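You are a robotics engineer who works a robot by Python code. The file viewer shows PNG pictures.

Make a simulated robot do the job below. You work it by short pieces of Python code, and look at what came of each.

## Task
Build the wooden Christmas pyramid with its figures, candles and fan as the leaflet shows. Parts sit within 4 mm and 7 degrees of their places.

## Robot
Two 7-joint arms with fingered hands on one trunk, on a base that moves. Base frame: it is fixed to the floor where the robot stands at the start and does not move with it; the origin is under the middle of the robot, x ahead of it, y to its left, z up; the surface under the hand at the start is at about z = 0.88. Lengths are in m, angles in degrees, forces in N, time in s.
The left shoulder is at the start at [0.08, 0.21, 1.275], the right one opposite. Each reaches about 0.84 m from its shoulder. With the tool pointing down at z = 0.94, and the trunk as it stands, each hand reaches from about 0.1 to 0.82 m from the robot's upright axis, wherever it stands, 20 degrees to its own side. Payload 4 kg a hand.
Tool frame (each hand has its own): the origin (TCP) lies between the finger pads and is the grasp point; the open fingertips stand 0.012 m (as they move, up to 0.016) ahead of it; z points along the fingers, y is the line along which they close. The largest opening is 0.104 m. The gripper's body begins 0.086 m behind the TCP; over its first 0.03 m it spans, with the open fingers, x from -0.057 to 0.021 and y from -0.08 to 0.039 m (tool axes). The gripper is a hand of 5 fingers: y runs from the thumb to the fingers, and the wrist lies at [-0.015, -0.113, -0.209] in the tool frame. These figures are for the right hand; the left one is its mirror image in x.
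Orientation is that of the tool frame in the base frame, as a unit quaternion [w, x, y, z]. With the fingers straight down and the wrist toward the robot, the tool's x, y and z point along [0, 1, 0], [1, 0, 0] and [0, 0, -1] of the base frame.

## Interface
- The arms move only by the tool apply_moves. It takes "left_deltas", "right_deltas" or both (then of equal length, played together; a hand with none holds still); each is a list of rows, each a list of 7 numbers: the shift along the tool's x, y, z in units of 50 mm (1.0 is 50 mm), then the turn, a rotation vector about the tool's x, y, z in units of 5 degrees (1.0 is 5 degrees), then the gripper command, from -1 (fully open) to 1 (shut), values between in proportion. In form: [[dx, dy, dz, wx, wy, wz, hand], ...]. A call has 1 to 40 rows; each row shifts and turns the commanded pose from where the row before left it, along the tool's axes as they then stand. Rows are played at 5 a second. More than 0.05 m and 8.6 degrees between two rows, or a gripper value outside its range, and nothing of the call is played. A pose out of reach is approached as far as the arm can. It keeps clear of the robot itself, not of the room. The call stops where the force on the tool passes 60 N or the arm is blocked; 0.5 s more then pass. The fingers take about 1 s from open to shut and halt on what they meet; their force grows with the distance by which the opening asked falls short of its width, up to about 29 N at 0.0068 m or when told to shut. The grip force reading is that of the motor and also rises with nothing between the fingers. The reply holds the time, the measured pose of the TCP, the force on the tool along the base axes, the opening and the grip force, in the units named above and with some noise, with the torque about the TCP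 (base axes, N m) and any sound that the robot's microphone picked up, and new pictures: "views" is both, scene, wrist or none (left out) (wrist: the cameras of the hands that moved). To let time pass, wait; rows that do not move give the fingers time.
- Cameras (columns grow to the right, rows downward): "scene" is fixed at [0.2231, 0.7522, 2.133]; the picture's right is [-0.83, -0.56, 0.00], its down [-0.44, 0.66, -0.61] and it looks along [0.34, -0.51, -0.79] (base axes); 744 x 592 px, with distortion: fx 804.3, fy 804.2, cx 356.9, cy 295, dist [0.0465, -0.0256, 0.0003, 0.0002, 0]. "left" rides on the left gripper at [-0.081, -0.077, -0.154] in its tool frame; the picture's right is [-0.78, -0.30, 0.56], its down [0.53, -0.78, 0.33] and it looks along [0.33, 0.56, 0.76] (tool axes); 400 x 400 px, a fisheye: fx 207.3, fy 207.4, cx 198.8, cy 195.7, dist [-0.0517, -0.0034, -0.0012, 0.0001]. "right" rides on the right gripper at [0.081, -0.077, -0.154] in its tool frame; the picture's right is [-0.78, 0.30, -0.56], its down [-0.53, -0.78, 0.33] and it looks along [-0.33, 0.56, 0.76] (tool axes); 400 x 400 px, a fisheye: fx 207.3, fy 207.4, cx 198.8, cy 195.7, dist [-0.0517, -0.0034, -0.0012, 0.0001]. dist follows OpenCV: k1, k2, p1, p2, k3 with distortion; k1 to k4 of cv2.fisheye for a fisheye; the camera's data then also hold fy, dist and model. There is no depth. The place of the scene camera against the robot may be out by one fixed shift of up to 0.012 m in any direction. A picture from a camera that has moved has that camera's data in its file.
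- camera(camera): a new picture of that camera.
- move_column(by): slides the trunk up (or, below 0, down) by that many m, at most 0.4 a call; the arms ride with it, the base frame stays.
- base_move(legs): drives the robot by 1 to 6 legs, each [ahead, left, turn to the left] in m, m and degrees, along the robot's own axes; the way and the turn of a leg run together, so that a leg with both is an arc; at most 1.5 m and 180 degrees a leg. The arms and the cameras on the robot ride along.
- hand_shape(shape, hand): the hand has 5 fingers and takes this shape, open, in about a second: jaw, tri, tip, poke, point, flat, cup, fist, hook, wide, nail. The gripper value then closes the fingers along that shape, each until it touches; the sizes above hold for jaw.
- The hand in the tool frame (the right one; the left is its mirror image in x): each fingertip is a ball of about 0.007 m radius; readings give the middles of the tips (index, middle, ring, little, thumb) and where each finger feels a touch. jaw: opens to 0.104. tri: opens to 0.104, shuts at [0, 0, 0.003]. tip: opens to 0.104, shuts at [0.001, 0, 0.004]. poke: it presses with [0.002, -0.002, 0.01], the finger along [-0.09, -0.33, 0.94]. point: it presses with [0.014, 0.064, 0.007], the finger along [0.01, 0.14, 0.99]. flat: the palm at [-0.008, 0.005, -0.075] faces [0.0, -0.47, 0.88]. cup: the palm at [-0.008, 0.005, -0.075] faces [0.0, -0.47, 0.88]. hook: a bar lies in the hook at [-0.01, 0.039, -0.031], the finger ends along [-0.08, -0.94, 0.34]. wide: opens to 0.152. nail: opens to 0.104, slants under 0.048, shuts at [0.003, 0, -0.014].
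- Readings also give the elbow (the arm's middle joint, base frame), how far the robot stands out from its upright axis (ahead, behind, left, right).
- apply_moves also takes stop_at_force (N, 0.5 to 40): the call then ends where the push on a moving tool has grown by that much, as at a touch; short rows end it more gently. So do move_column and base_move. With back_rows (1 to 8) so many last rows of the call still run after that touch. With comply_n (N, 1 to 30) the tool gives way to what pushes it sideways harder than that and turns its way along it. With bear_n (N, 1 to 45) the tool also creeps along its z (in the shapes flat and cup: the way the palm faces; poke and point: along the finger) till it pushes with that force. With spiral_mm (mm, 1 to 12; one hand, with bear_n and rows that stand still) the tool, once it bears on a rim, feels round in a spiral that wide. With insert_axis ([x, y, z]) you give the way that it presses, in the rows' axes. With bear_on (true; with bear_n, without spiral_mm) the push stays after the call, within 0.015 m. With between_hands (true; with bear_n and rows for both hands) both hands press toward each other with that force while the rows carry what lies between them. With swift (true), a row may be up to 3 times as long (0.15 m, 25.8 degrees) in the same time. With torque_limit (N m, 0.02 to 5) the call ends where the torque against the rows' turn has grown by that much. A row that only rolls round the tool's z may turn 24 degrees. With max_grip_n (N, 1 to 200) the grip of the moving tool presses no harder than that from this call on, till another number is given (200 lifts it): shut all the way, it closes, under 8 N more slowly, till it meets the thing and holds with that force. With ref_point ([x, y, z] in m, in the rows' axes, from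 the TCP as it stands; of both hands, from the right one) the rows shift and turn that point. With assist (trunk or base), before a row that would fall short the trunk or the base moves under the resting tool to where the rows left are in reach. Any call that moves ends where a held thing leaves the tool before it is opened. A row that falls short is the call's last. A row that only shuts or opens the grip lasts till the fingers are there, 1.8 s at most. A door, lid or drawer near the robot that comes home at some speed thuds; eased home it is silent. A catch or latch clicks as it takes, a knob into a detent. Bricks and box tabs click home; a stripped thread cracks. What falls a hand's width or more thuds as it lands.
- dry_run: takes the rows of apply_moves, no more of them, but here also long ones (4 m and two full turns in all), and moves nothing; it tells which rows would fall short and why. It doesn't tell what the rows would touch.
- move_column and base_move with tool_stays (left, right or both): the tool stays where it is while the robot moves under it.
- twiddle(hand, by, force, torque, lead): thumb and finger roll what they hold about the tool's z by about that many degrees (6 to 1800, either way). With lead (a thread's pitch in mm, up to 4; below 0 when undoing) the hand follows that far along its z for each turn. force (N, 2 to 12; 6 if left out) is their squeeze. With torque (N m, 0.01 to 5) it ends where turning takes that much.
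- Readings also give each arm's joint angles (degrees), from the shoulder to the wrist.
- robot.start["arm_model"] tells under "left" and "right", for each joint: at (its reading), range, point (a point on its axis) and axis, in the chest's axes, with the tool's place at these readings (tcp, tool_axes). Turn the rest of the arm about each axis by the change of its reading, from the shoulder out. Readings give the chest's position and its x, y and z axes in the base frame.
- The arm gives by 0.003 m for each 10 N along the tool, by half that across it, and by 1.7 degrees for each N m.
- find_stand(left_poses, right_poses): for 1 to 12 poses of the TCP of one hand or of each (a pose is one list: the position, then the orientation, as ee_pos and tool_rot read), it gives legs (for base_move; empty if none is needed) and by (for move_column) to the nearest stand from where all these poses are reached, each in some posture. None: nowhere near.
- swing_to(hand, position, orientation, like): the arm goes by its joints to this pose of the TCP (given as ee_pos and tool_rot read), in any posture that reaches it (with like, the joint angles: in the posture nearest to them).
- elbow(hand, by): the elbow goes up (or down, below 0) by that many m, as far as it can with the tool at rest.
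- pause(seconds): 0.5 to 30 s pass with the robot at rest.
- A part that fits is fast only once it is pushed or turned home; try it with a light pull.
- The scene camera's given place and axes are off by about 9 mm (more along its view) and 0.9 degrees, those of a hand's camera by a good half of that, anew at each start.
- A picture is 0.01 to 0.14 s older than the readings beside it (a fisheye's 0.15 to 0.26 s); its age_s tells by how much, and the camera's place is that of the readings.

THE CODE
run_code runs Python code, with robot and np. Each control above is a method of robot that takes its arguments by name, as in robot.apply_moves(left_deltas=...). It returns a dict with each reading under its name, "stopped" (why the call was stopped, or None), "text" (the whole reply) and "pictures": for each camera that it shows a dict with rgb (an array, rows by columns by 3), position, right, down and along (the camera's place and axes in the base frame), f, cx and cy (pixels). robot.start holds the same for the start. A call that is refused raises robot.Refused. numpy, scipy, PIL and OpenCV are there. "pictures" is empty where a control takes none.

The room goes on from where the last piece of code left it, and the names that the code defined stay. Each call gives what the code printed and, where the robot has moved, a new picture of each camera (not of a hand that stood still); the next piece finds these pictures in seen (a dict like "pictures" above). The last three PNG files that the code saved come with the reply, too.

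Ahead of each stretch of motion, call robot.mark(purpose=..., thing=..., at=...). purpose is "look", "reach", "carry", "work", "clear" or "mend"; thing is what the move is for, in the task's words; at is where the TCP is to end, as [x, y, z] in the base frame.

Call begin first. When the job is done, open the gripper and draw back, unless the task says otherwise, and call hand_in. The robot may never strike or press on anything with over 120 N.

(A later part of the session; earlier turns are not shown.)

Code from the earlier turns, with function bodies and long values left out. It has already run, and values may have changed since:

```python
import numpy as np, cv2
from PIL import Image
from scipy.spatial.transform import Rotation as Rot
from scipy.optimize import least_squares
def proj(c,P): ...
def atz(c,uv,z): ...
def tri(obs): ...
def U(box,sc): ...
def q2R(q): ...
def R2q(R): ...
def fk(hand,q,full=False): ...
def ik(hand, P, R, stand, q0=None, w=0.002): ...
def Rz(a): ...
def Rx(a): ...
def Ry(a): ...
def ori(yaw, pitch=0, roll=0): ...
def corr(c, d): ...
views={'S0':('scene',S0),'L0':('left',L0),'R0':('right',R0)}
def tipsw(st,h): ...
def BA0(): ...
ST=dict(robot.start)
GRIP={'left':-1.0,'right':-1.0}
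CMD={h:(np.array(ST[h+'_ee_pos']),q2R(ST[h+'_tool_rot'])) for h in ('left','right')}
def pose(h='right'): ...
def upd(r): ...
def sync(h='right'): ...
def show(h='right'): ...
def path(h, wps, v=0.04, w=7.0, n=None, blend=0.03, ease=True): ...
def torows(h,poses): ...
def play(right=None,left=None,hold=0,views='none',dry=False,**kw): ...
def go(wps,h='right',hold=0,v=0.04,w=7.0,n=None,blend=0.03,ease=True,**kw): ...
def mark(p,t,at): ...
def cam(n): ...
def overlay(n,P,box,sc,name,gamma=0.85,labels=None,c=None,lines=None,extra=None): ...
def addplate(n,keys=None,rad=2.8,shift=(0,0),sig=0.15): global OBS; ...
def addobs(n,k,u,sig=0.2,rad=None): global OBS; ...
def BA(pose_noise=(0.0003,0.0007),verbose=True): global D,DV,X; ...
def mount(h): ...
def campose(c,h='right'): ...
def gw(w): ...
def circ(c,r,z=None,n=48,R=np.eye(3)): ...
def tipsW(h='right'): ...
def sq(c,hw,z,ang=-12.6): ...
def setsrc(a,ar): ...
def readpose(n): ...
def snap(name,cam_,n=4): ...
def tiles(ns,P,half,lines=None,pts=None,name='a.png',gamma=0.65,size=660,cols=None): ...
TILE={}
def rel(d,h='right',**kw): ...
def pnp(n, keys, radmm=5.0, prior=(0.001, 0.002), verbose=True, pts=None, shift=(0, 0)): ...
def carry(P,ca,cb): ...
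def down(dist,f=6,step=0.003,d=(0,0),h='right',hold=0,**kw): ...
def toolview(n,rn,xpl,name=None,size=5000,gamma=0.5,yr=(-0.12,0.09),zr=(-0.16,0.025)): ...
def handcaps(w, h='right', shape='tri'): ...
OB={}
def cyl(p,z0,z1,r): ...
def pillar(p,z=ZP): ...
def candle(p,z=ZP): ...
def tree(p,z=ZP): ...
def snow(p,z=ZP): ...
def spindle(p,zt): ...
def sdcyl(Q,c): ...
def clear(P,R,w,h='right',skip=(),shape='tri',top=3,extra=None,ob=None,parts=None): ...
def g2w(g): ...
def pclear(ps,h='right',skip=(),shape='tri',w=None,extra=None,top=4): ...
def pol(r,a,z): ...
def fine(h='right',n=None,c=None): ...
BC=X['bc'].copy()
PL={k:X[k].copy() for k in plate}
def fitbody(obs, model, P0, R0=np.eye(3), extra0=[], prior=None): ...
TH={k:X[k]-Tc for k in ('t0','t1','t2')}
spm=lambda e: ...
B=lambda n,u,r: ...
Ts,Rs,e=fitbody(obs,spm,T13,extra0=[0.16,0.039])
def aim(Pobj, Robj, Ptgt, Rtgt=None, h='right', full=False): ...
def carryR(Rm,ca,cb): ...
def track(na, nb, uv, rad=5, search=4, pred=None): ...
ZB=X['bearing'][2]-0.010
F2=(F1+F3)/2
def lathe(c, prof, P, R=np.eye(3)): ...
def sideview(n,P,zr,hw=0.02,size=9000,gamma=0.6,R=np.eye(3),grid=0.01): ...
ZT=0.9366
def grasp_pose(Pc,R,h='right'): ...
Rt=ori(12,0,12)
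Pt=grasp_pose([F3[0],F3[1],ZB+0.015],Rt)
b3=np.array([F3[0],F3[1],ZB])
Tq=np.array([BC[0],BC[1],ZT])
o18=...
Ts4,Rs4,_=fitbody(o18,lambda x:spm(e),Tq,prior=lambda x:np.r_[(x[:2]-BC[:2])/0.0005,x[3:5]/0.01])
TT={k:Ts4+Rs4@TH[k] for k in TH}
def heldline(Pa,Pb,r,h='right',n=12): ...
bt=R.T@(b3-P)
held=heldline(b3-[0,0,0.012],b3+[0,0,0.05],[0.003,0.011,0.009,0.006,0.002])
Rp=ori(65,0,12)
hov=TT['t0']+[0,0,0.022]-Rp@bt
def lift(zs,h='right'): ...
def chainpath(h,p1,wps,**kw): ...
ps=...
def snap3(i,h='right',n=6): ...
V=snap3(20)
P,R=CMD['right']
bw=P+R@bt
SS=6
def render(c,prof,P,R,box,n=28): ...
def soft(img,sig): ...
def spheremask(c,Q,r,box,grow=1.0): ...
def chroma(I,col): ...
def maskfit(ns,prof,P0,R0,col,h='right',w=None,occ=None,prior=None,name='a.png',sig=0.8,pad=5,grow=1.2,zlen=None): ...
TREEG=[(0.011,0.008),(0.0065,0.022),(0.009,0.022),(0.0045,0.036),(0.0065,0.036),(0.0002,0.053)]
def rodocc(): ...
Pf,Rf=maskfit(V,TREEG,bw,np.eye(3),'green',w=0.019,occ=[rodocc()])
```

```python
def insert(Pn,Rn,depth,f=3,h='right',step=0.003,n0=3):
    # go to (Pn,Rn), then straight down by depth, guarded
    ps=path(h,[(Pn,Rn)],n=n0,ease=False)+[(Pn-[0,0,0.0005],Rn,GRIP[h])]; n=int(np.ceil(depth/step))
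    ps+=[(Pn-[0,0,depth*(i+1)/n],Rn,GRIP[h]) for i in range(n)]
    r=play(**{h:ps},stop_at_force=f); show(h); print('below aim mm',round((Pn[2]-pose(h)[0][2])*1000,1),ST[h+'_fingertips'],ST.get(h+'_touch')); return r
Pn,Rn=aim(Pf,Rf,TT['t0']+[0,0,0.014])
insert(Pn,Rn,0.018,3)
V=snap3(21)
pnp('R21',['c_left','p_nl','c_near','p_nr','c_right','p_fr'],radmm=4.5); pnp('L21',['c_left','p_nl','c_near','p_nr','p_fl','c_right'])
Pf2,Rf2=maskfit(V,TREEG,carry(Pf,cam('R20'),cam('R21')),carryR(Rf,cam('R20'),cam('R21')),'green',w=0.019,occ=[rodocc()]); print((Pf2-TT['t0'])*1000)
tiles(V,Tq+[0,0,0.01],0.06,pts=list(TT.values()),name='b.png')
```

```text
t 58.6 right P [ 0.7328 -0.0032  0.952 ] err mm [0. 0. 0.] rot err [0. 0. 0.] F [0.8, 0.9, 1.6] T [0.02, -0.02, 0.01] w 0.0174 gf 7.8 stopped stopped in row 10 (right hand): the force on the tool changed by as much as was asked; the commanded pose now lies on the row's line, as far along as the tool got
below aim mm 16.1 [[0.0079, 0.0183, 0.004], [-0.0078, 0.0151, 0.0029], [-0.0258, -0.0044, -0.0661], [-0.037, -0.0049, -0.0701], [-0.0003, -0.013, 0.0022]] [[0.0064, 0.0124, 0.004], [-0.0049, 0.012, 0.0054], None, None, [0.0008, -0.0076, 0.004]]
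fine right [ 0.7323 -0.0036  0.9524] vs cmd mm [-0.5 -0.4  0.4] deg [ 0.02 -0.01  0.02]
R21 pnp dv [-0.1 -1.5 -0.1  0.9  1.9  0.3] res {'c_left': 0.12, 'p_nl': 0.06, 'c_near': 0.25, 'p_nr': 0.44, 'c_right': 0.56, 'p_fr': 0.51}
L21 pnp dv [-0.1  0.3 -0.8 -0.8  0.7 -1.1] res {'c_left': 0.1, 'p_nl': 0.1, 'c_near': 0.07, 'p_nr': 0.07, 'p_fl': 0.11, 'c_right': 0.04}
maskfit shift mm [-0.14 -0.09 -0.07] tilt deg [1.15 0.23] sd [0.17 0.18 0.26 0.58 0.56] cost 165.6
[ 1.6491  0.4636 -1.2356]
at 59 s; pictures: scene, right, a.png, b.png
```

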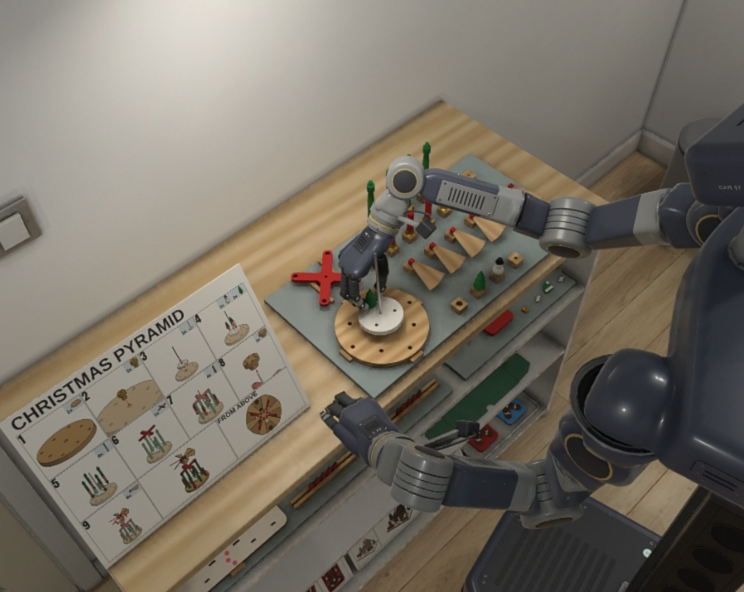

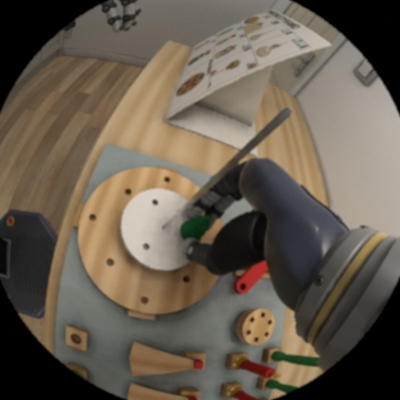

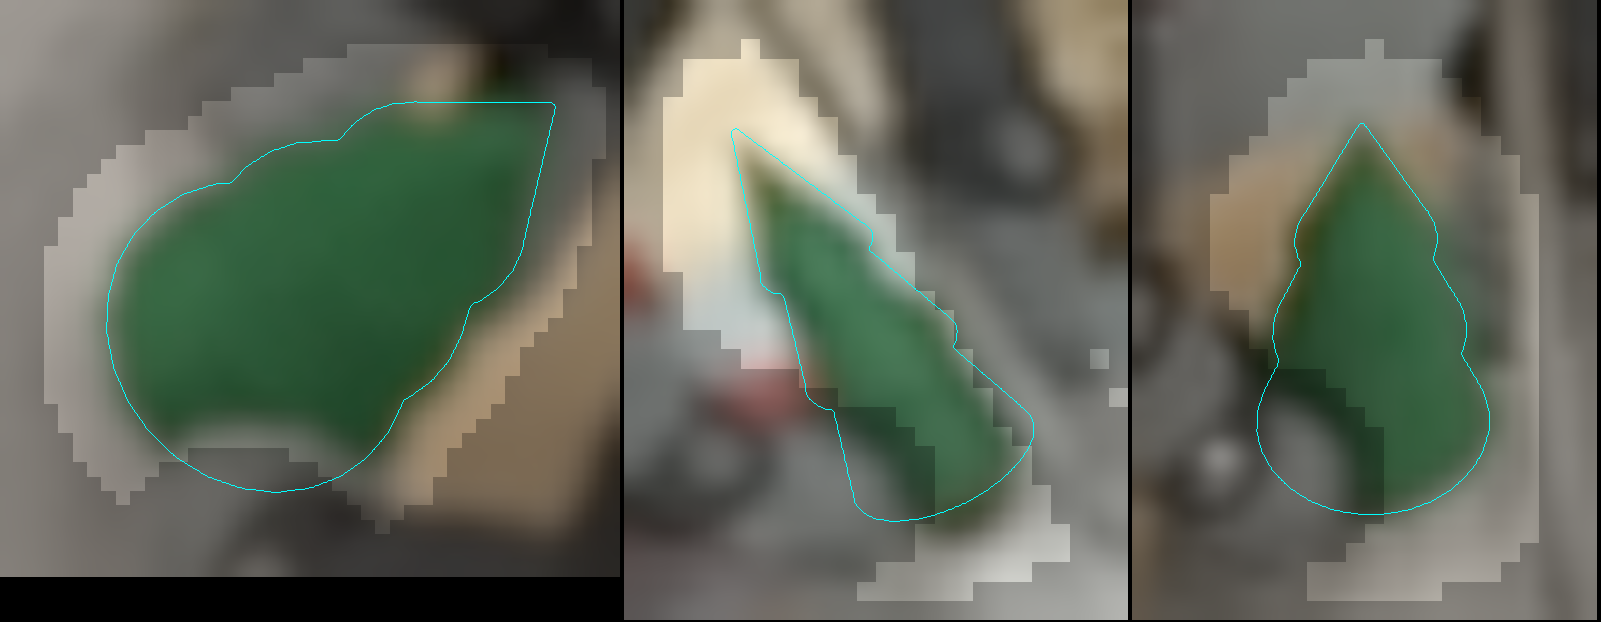

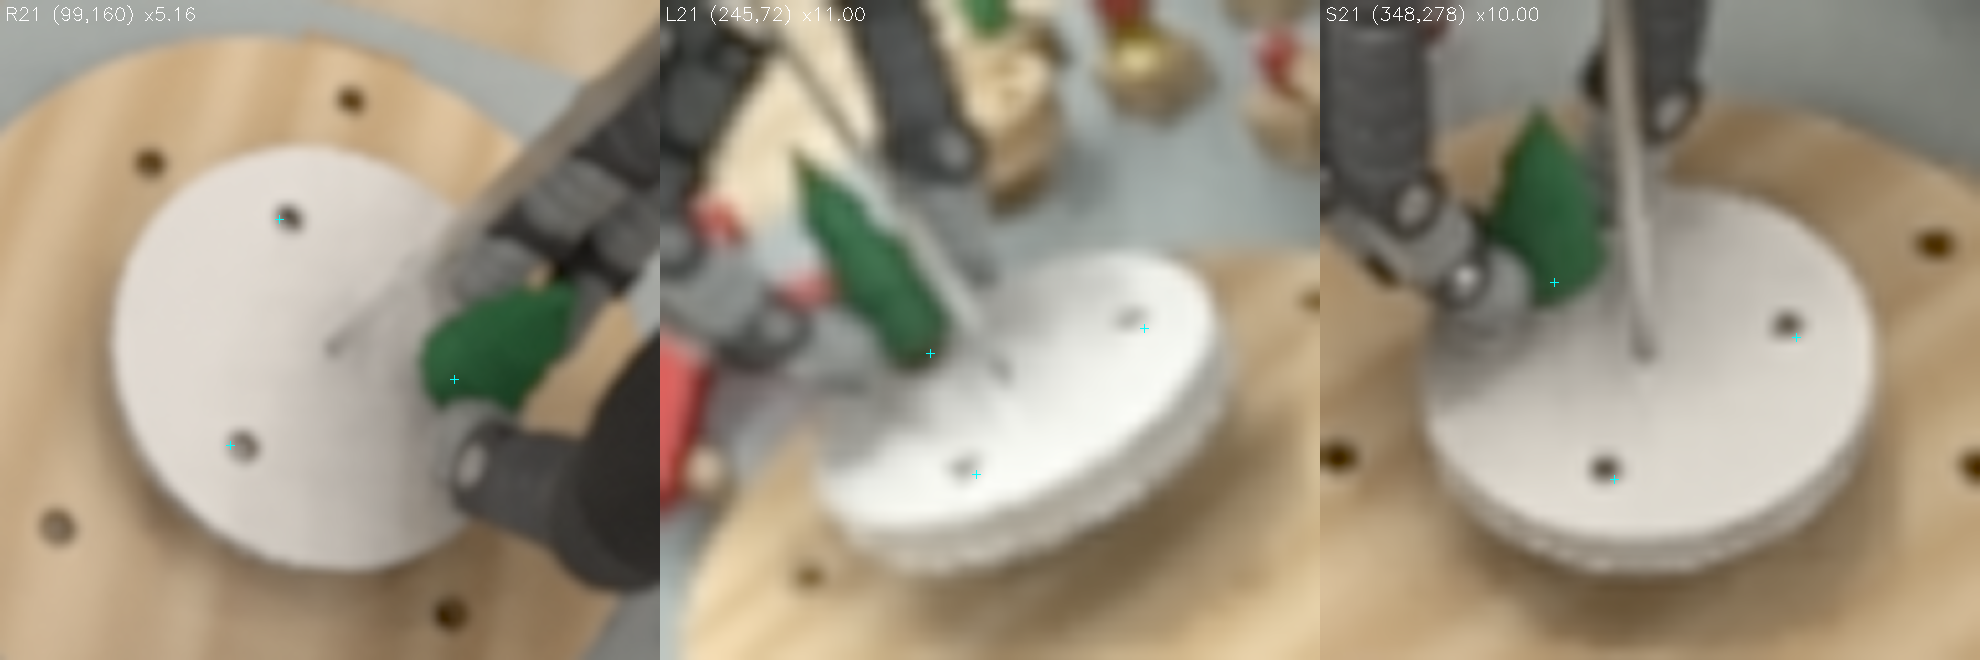

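```python
del OB['tree2']; OB['treeA']=tree(TT['t0']+[0.0015,0,0],ZT)
OB['spindle']=spindle(BC,ZT)+[cyl(BC+[0.006,0,0],1.0,1.1,0.004)]
def release(wopen,wps,h='right',thing='',up=0.001,n=3,v=0.02,skip=(),shape='tri'):
    P,R=CMD[h]; g=gw(wopen); p1=[(P+[0,0,up],R,g)]*n
    ps=chainpath(h,p1,wps,v=v,blend=0.02,ease=False); g0=GRIP[h]; GRIP[h]=g; print('clear',pclear(ps,h,skip=skip,shape=shape)); GRIP[h]=g0
    mark('clear',thing,ps[-1][0]); r=play(**{h:ps}); show(h); return r
P,R=CMD['right']
release(0.036,[(P+[0.002,-0.001,0.02],R),(P+[0.012,-0.008,0.06],R)],thing='tree')
b2=np.array([F2[0],F2[1],ZB]); Rs_=ori(-12,0,12); Ps_=grasp_pose(b2+[0,0,0.0125],Rs_)
ps=path('right',[((0.735,-0.09,1.03),ori(50,0,12)),(Ps_+[0.03,0.02,0.09],ori(0,0,12),gw(0.042)),(Ps_+[0,0,0.055],Rs_,gw(0.042)),(Ps_+[0,0,0.02],Rs_,gw(0.042))],v=0.04,blend=0.03)
print(len(ps),pclear(ps),clear(Ps_,Rs_,0.042)); t=play(ps,dry=True); print(t[:60])
snap('S22','scene',4); snap('L22','left',4)
tiles(['L22','S22'],Tq+[0,0,0.06],0.11,lines=[circ(Tq,0.042),np.linspace(Tq,Tq+[0,0,0.161],9)],pts=list(TT.values()),size=900,name='b.png')
```

```text
clear [(4.3, 'treeA', 'index', 0), (4.8, 'spindle', 'middle', 0), (32.8, 'plate', 'middle', 0), (50.5, 'table', 'middle', 0)]
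t 60.5 right P [ 0.744  -0.0115  1.0125] err mm [-0.3  0.1  0.1] rot err [-0.02  0.01 -0.02] F [-0.8, -0.6, 0.1] T [0.0, 0.01, 0.0] w 0.037 gf 0.1 stopped None
14 [(11.6, 'snow', 'index', 12), (17.1, 'blade3', 'middle', 13), (20.4, 'treeA', 'index', 0), (28.0, 'spindle', 'index', 0)] [(6.3, 'blade3', 'middle'), (8.6, 'snow', 'index'), (20.8, 'table', 'middle')]
every row is in reach
right fingertips at the last pose, as
at 60 s; pictures: scene, right, b.png
```

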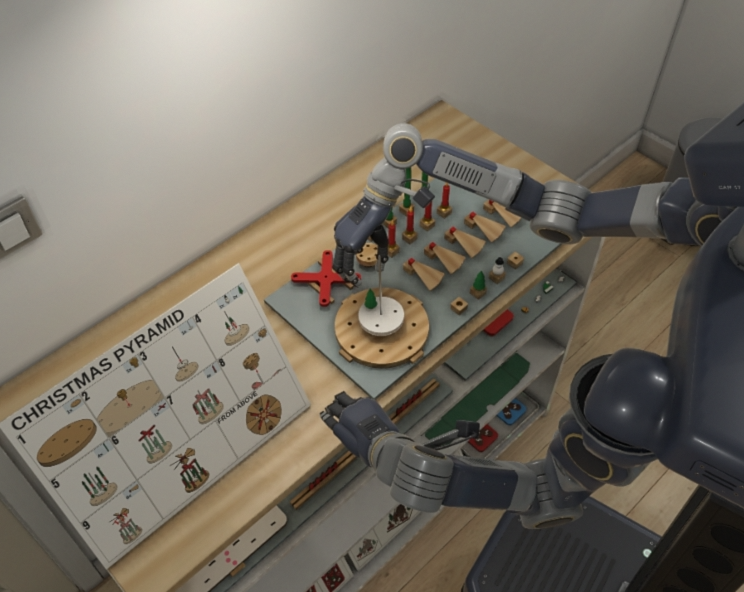

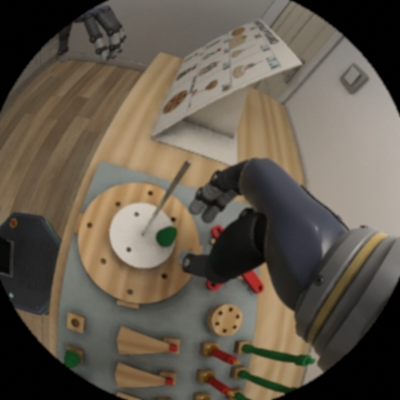

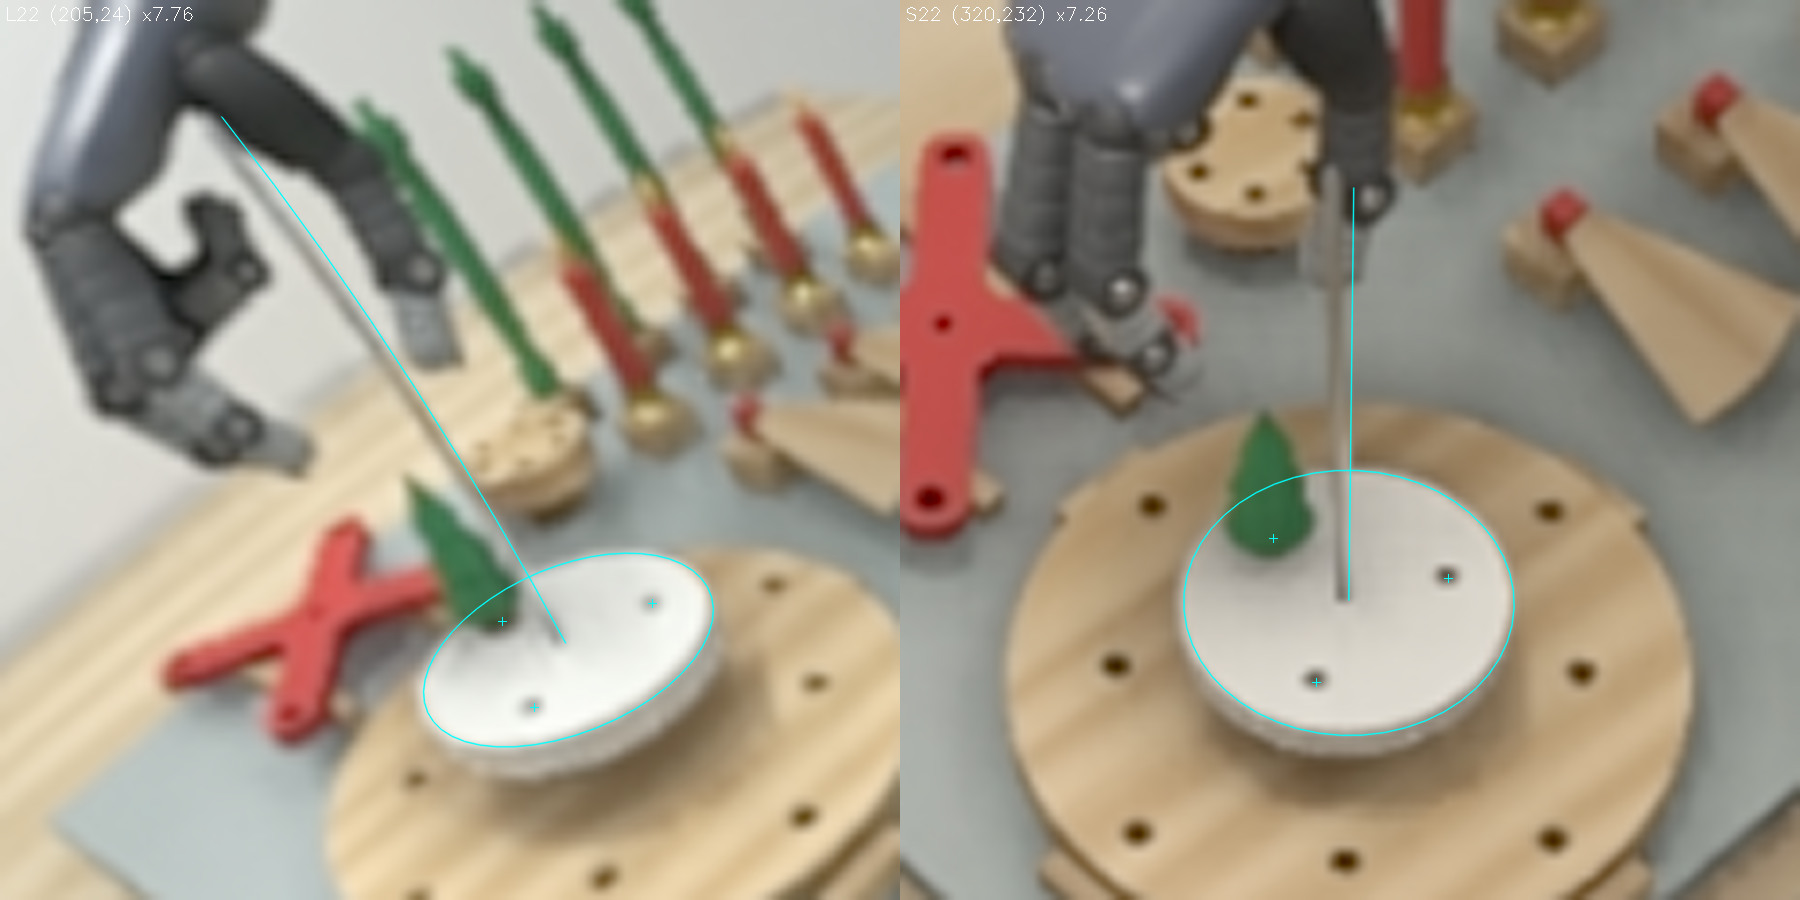

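```python
snap('R22','right',6)
ps=path('right',[((0.735,-0.09,1.03),ori(50,0,12)),(Ps_+[0.03,0.02,0.09],ori(0,0,12),gw(0.039)),(Ps_+[0,0,0.055],Rs_,gw(0.039)),(Ps_+[0,0,0.02],Rs_,gw(0.039))],v=0.04,blend=0.03)
mark('reach','snowman',Ps_)
play(ps,hold=3); show()
V=snap3(23)
SNOW=[(0.01*np.sin(a),0.0105-0.01*np.cos(a)) for a in np.linspace(0.4,2.7,7)]+[(0.007*np.sin(a),0.0255-0.007*np.cos(a)) for a in np.linspace(0.6,2.5,5)]
HAT=[(0.0075,0.0318),(0.0075,0.033),(0.0045,0.033),(0.0045,0.041)]
def sphc(c,P,r):
    v=P-c['position']; v/=np.linalg.norm(v); a=np.cross(v,[0,0,1]); a/=np.linalg.norm(a); return circ(P,r,R=np.stack([a,np.cross(v,a),v],1))
def snowtiles(ns,Pb,Rb=np.eye(3),name='a.png',half=0.035,pts=[],gamma=0.65):
    ims=[]
    for n in ns:
        c=cam(n); z=Rb[:,2]
        tiles([n],Pb+z*0.018,half,lines=[sphc(c,Pb+z*0.0105,0.01),circ(Pb+z*0.0325,0.0075,R=Rb),circ(Pb+z*0.041,0.0045,R=Rb),circ(Pb-z*0.01,0.0025,R=Rb)],pts=pts,name='t.png',gamma=gamma); ims.append(np.array(Image.open('t.png')))
    import os; os.remove('t.png'); Image.fromarray(np.hstack(ims)).save(name)
snowtiles(['R23','R18','S1'],b2)
```

```text
t 64.0 right P [ 0.577  -0.223   0.9445] err mm [-0.1  0.7  2.2] rot err [0.09 0.09 0.18] F [0.0, 0.9, 0.9] T [0.03, -0.03, -0.04] w 0.0394 gf 0.0 stopped None
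fine right [ 0.5775 -0.2234  0.9441] vs cmd mm [0.4 0.3 1.8] deg [0.11 0.09 0.17]
at 64 s; pictures: scene, right, a.png
```

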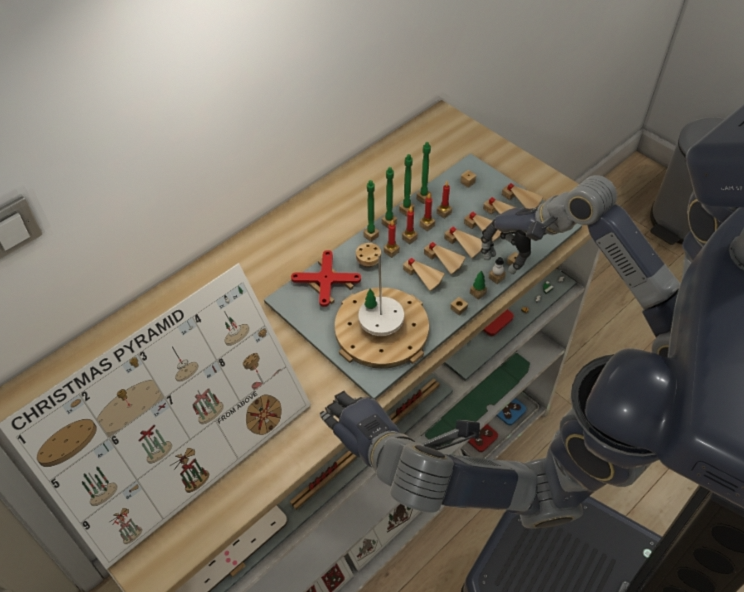

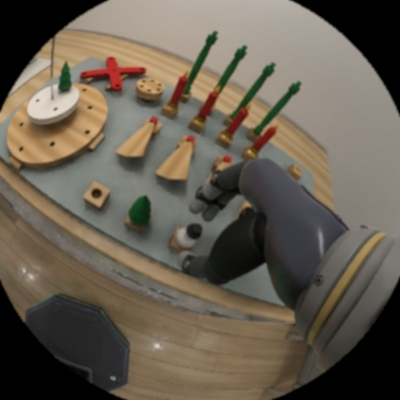

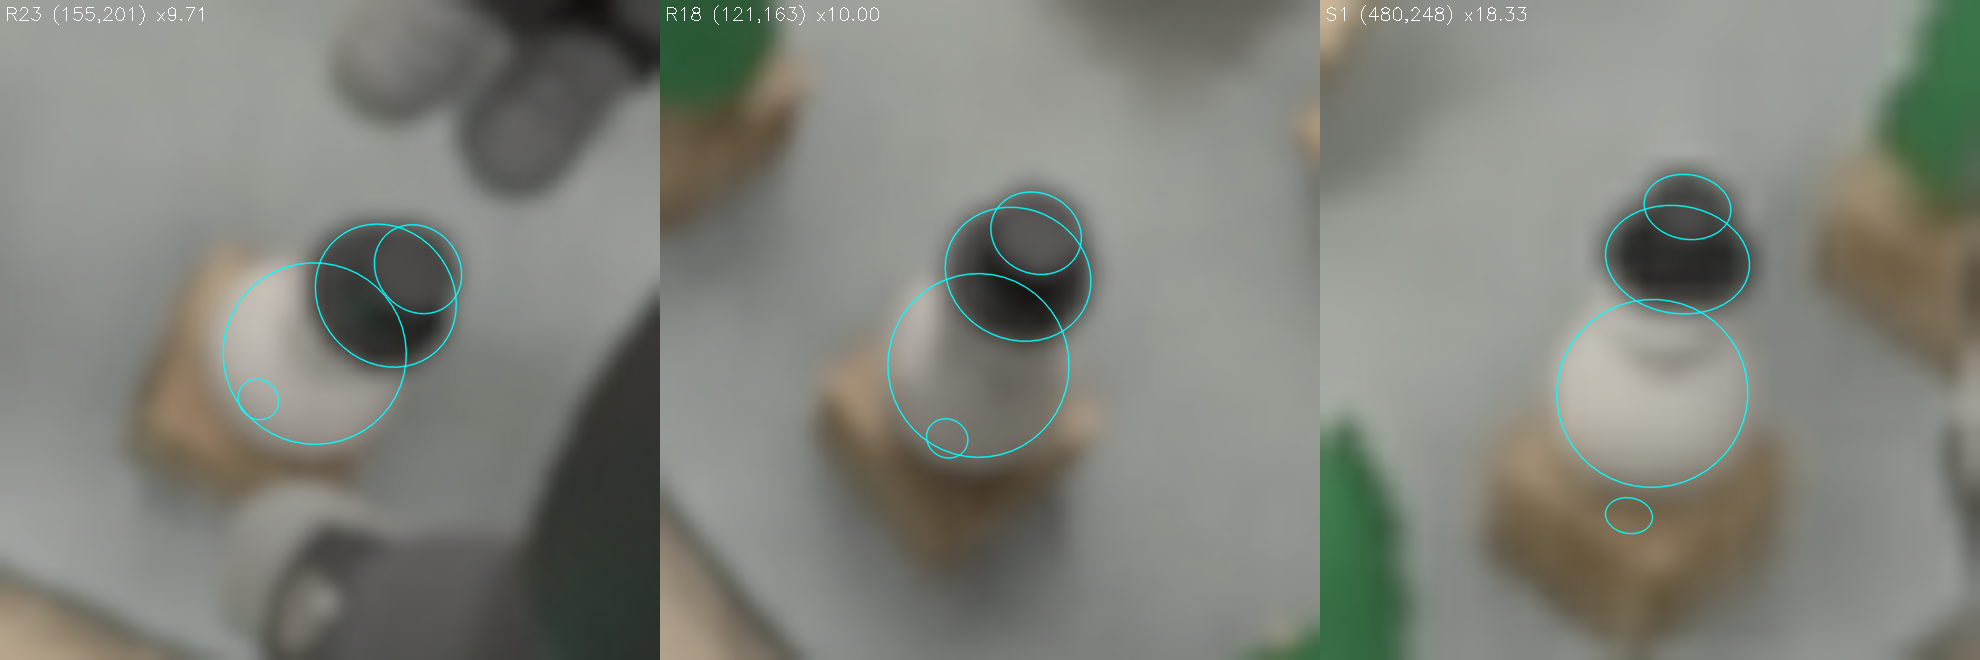

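```python
def grasp(Pg,Rg,h='right',f=8,hold=6,v=0.012):
    ps=path(h,[(Pg,Rg,None)],v=v)+[(Pg,Rg,1)]
    r=play(**{h:ps},hold=hold,max_grip_n=f); show(h); print(ST[h+'_fingertips'],ST.get(h+'_touch')); return r
grasp(Ps_+[0,0.0003,0],Rs_)
V=snap3(24,n=4); snowtiles(['R24','S24'],b2)
P,R=CMD['right']; bt=R.T@(b2-P); held=heldline(b2-[0,0,0.012],b2+[0,0,0.04],[0.003,0.008,0.011,0.008,0.008,0.005])
Rp=ori(-43,0,12); hov=TT['t1']+[0,0,0.022]-Rp@bt
ps=chainpath('right',lift((0.002,0.007,0.016)),[(P+[0.003,0.0,0.085],R),((0.65,-0.09,1.01),ori(-35,0,12)),(hov+[-0.012,-0.015,0.02],Rp),(hov,Rp)],v=0.035,blend=0.03)
print(len(ps),pclear(ps,skip=('snow',),w=0.02,extra=held,top=6),play(ps,dry=True)[:100], clear(hov-[0,0,0.022],Rp,0.036,skip=('snow',)))
```

```text
t 67.7 right P [ 0.5776 -0.2252  0.9212] err mm [ 0.5 -1.8 -1.1] rot err [-0.16  0.07 -0.15] F [2.1, -1.0, -0.8] T [-0.01, -0.03, 0.04] w 0.0161 gf 7.8 stopped None
[[0.0091, 0.0171, 0.0045], [-0.0098, 0.0169, 0.0043], [-0.0252, -0.006, -0.0638], [-0.0359, -0.007, -0.0686], [0.0, -0.0129, 0.003]] [[0.0068, 0.0135, 0.0031], [-0.0078, 0.0138, 0.0099], None, None, [0.0006, -0.0075, 0.0033]]
fine right [ 0.5769 -0.2247  0.9212] vs cmd mm [-0.2 -1.3 -1.2] deg [-0.16  0.09 -0.14]
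14 [(3.2, 'table', 'held', 0), (7.5, 'spindle', 'held', 13), (11.8, 'blade3', 'middle', 0), (21.4, 'treeA', 'index', 13), (23.6, 'tree1', 'held', 7), (30.6, 'blade2', 'index', 0)] every row is in reach
right fingertips at the last pose, as now bent (base frame): [[0.7, -0.016, 0. [(2.6, 'spindle', 'middle'), (17.1, 'treeA', 'index'), (32.5, 'plate', 'middle')]
at 68 s; pictures: scene, right, a.png
```

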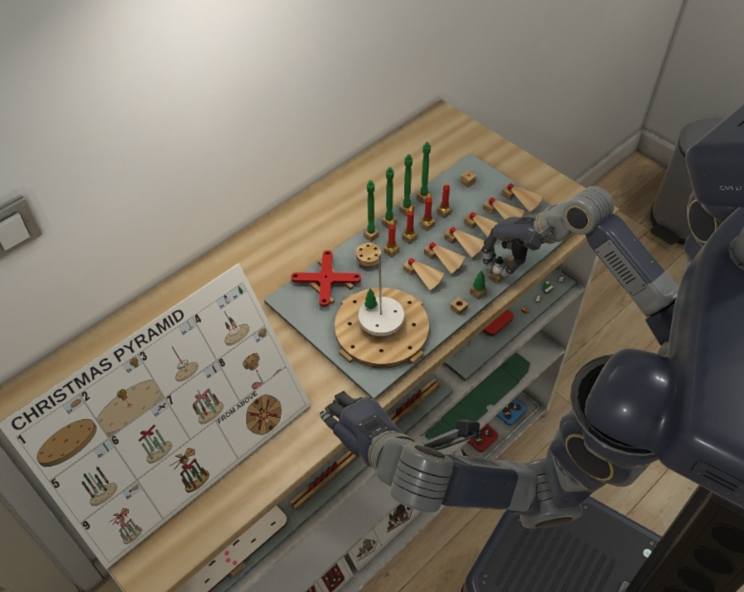

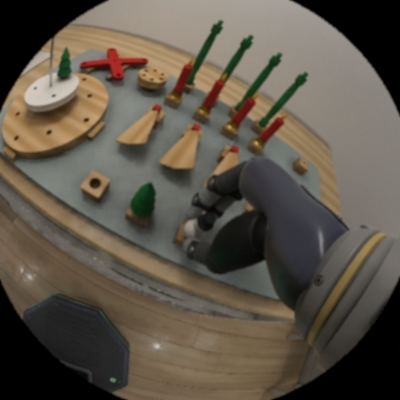

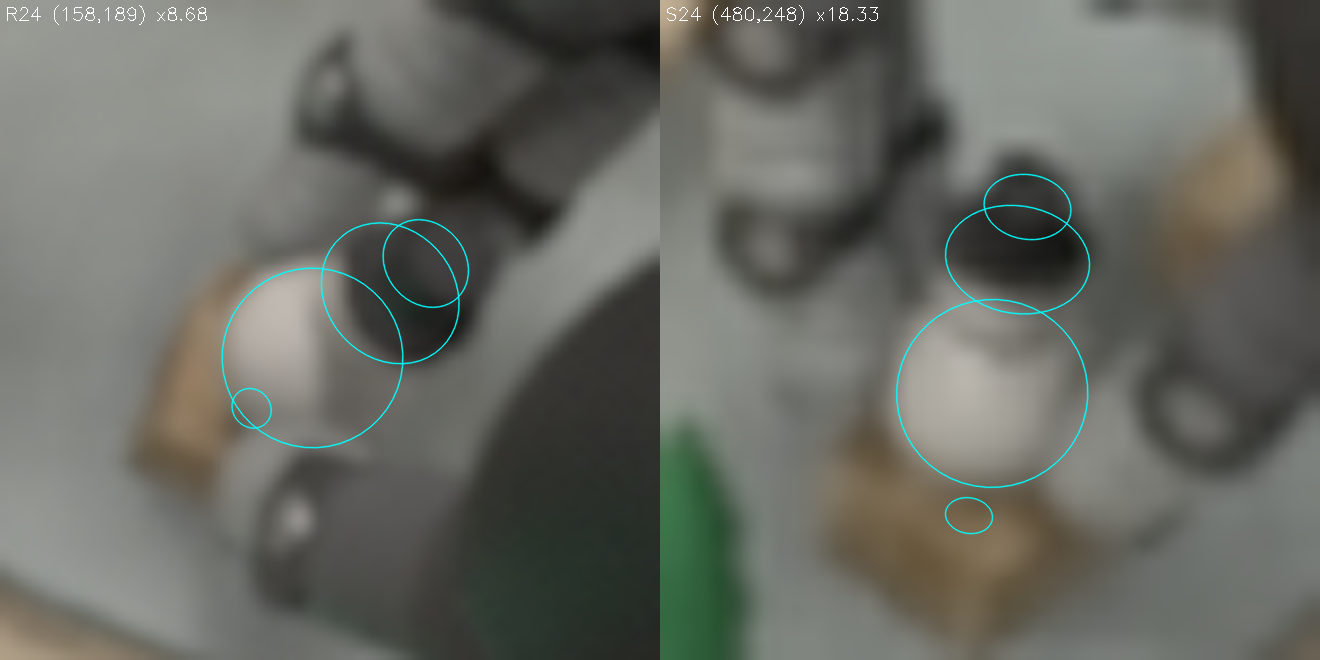

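```python
mark('carry','snowman',hov-[0,0,0.022])
play(ps,hold=4); show(); print(ST['right_fingertips'],ST.get('right_touch'))
V=snap3(25); P,R=CMD['right']; bw=P+R@bt
tiles(V,bw+[0,0,0.0],0.1,pts=list(PL.values())+list(TT.values()),name='b.png')
snowtiles(V,bw,pts=list(TT.values()),half=0.04)
```

```text
t 71.4 right P [ 0.6813 -0.0129  0.9727] err mm [ 0.4  0.7 -1. ] rot err [ 0.17 -0.32  0.04] F [-1.0, 0.3, 0.4] T [-0.01, -0.02, 0.01] w 0.0158 gf 8.5 stopped None
[[0.0082, 0.017, 0.0041], [-0.0093, 0.015, 0.0047], [-0.025, -0.0032, -0.0664], [-0.0374, -0.0045, -0.0705], [0.0, -0.0129, 0.003]] [[0.0073, 0.0132, 0.0033], [-0.0057, 0.0116, 0.0044], None, None, [-0.0003, -0.0071, 0.0036]]
fine right [ 0.6812 -0.0134  0.9732] vs cmd mm [ 0.4  0.3 -0.6] deg [ 0.07 -0.3   0.05]
at 71 s; pictures: scene, right, b.png, a.png
```

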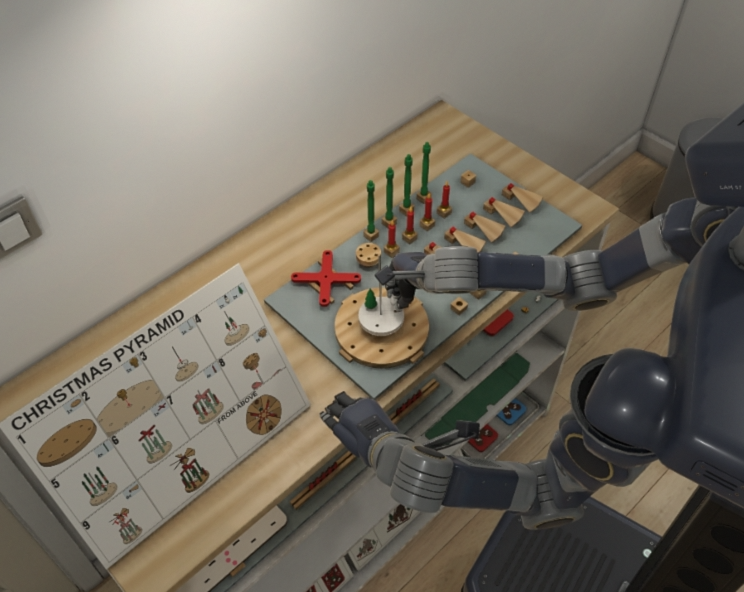

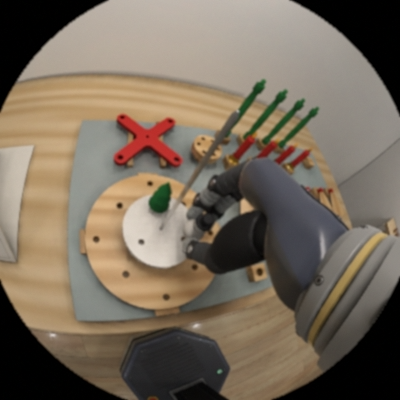

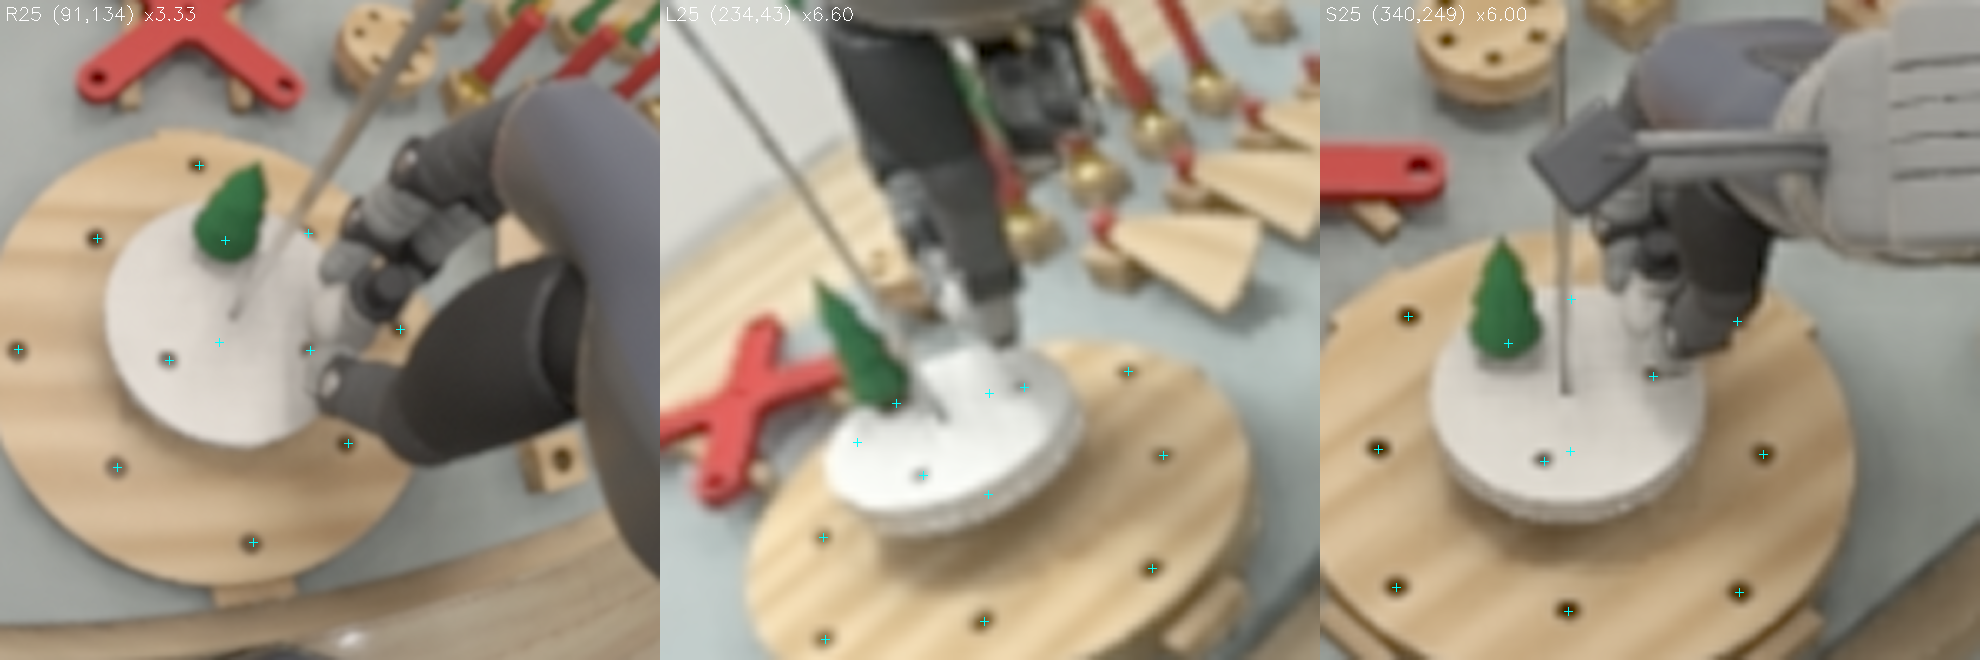

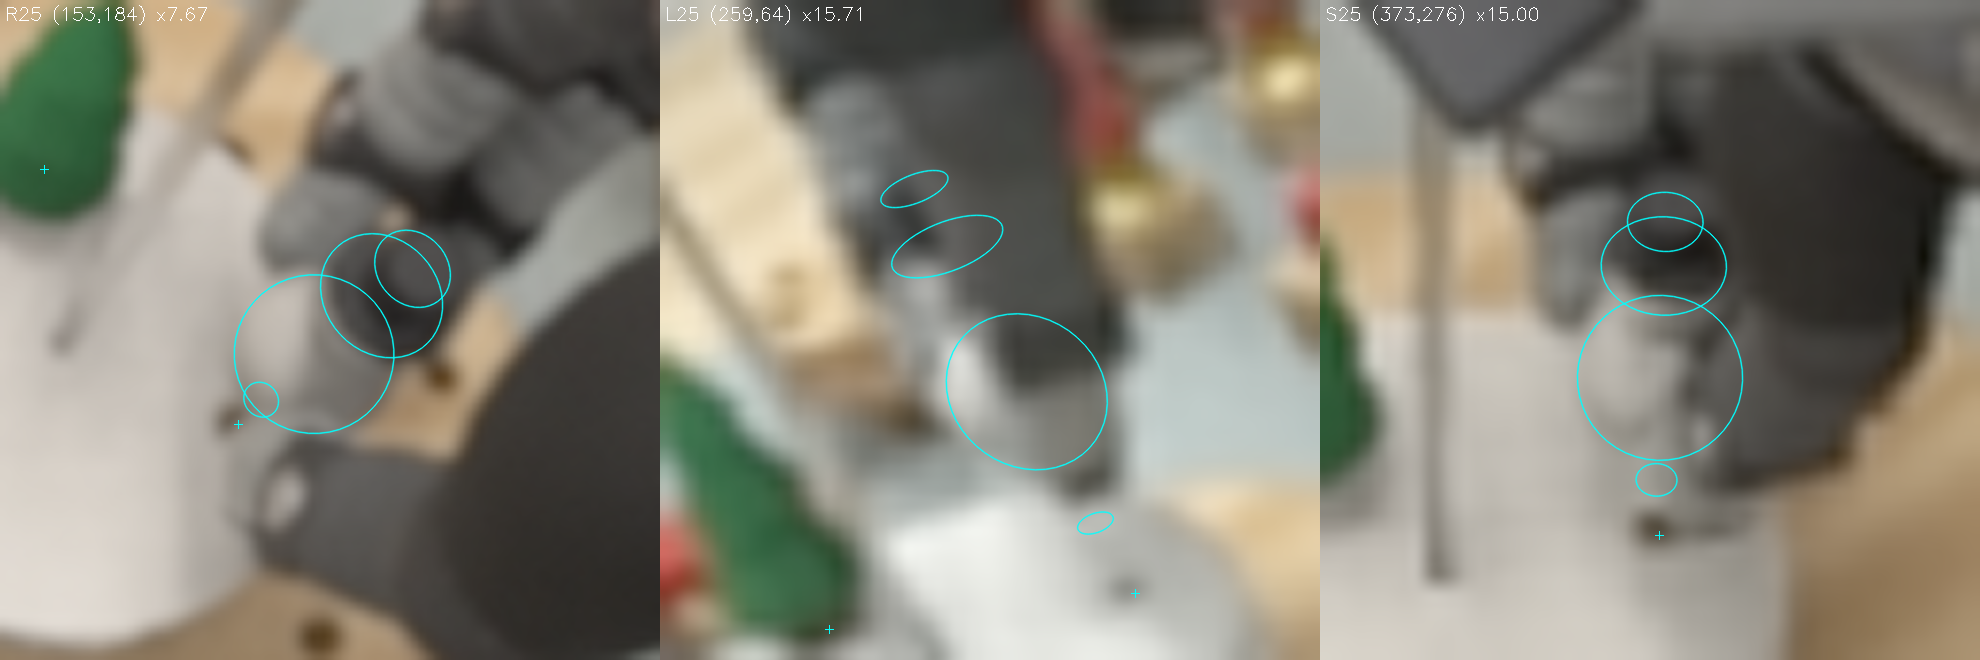

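```python
snap('R25','right',20); snap('L25','left',20); snap('S25','scene',20)
pnp('R25',['c_left','p_nl','c_near','p_nr','p_fl','c_far'],radmm=4.5); pnp('L25',['c_left','p_nl','c_near','p_nr','p_fl','c_right'])
def enh(ns,P,half,lines=None,pts=None,name='a.png',size=660,sharp=1.0,clip=3.0):
    ims=[]
    for n in ns:
        c=dict(cam(n)); u=proj(c,P)[0].round().astype(int); s=int(max(6,round(half*c['f']/np.linalg.norm(c['position']-P))))
        I=c['f32'].astype(np.float32); I=I+sharp*(I-cv2.GaussianBlur(I,(0,0),1.3))
        sub=I[u[1]-s:u[1]+s,u[0]-s:u[0]+s]; g=np.clip(sub.mean(2),1,255); srt=np.sort(g.ravel()); eq=np.interp(g,srt,np.linspace(15,245,len(srt)))
        lo,hi=np.percentile(g,[1,99]); tgt=0.5*eq+0.5*np.clip((g-lo)/(hi-lo),0,1)**0.7*245
        I[u[1]-s:u[1]+s,u[0]-s:u[0]+s]=sub*(tgt/g)[...,None]; c['f32']=I
        a=overlay(n,pts if pts is not None else [],(u[0]-s,u[1]-s,u[0]+s,u[1]+s),size/(2*s),None,gamma=1,lines=lines(c) if callable(lines) else lines,c=c)
        a=cv2.resize(a,(size,size)); cv2.putText(a,n,(5,20),0,0.6,(255,255,255),1); ims.append(a); TILE[n]=U((u[0]-s,u[1]-s),size/(2*s))
    Image.fromarray(np.hstack(ims)).save(name)
enh(V,bw+[0,0,0.013],0.033)
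snl=lambda Pb,Rb:(lambda c:[sphc(c,Pb+Rb[:,2]*0.0102,0.0106),sphc(c,Pb+Rb[:,2]*0.0255,0.007),circ(Pb+Rb[:,2]*0.0325,0.0075,R=Rb),circ(Pb+Rb[:,2]*0.041,0.0045,R=Rb),circ(Pb-Rb[:,2]*0.01,0.0025,R=Rb)])
enh(V,bw+[0,0,0.013],0.033,lines=snl(bw,np.eye(3)),name='b.png')
T1=tri([(cam(n),B(n,proj(cam(n),TT['t1']+[0.001,0,0.001])[0],2.5)) for n in ('L25','S25')]); print(T1,TT['t1'])
for k in ('t1','t2'):
    print(k,tri([(cam(n),B(n,proj(cam(n),TT[k]+[0.001,0,0.001])[0],3 if n[0]=='R' else 2.5)) for n in ('L22','S22','R22')]))
P,R=CMD['right']; print('sphere centre in tool',R.T@(bw+[0,0,0.0102]-P))
```

```text
R25 pnp dv [ 0.5 -0.5 -0.3 -0.9  1.3  0.5] res {'c_left': 0.12, 'p_nl': 0.16, 'c_near': 0.28, 'p_nr': 0.41, 'p_fl': 0.05, 'c_far': 0.11}
L25 pnp dv [ 0.1  0.5 -0.6 -0.4  0.8 -2.5] res {'c_left': 0.14, 'p_nl': 0.02, 'c_near': 0.05, 'p_nr': 0.1, 'p_fl': 0.06, 'c_right': 0.11}
(array([ 0.6837, -0.0135,  0.9387]), [array([ 0.1, -0.1]), array([-0.2,  0.1])]) [ 0.6839 -0.0134  0.9371]
t1 (array([ 0.6853, -0.0143,  0.9366]), [array([ 0.1, -0. ]), array([-0.1, -0.1]), array([-0. , -0.1])])
t2 (array([0.6954, 0.0318, 0.9369]), [array([ 0. , -0.1]), array([-0.2,  0. ]), array([-0.1,  0. ])])
sphere centre in tool [0.0013 0.002  0.0048]
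at 71 s; pictures: a.png, b.png
```

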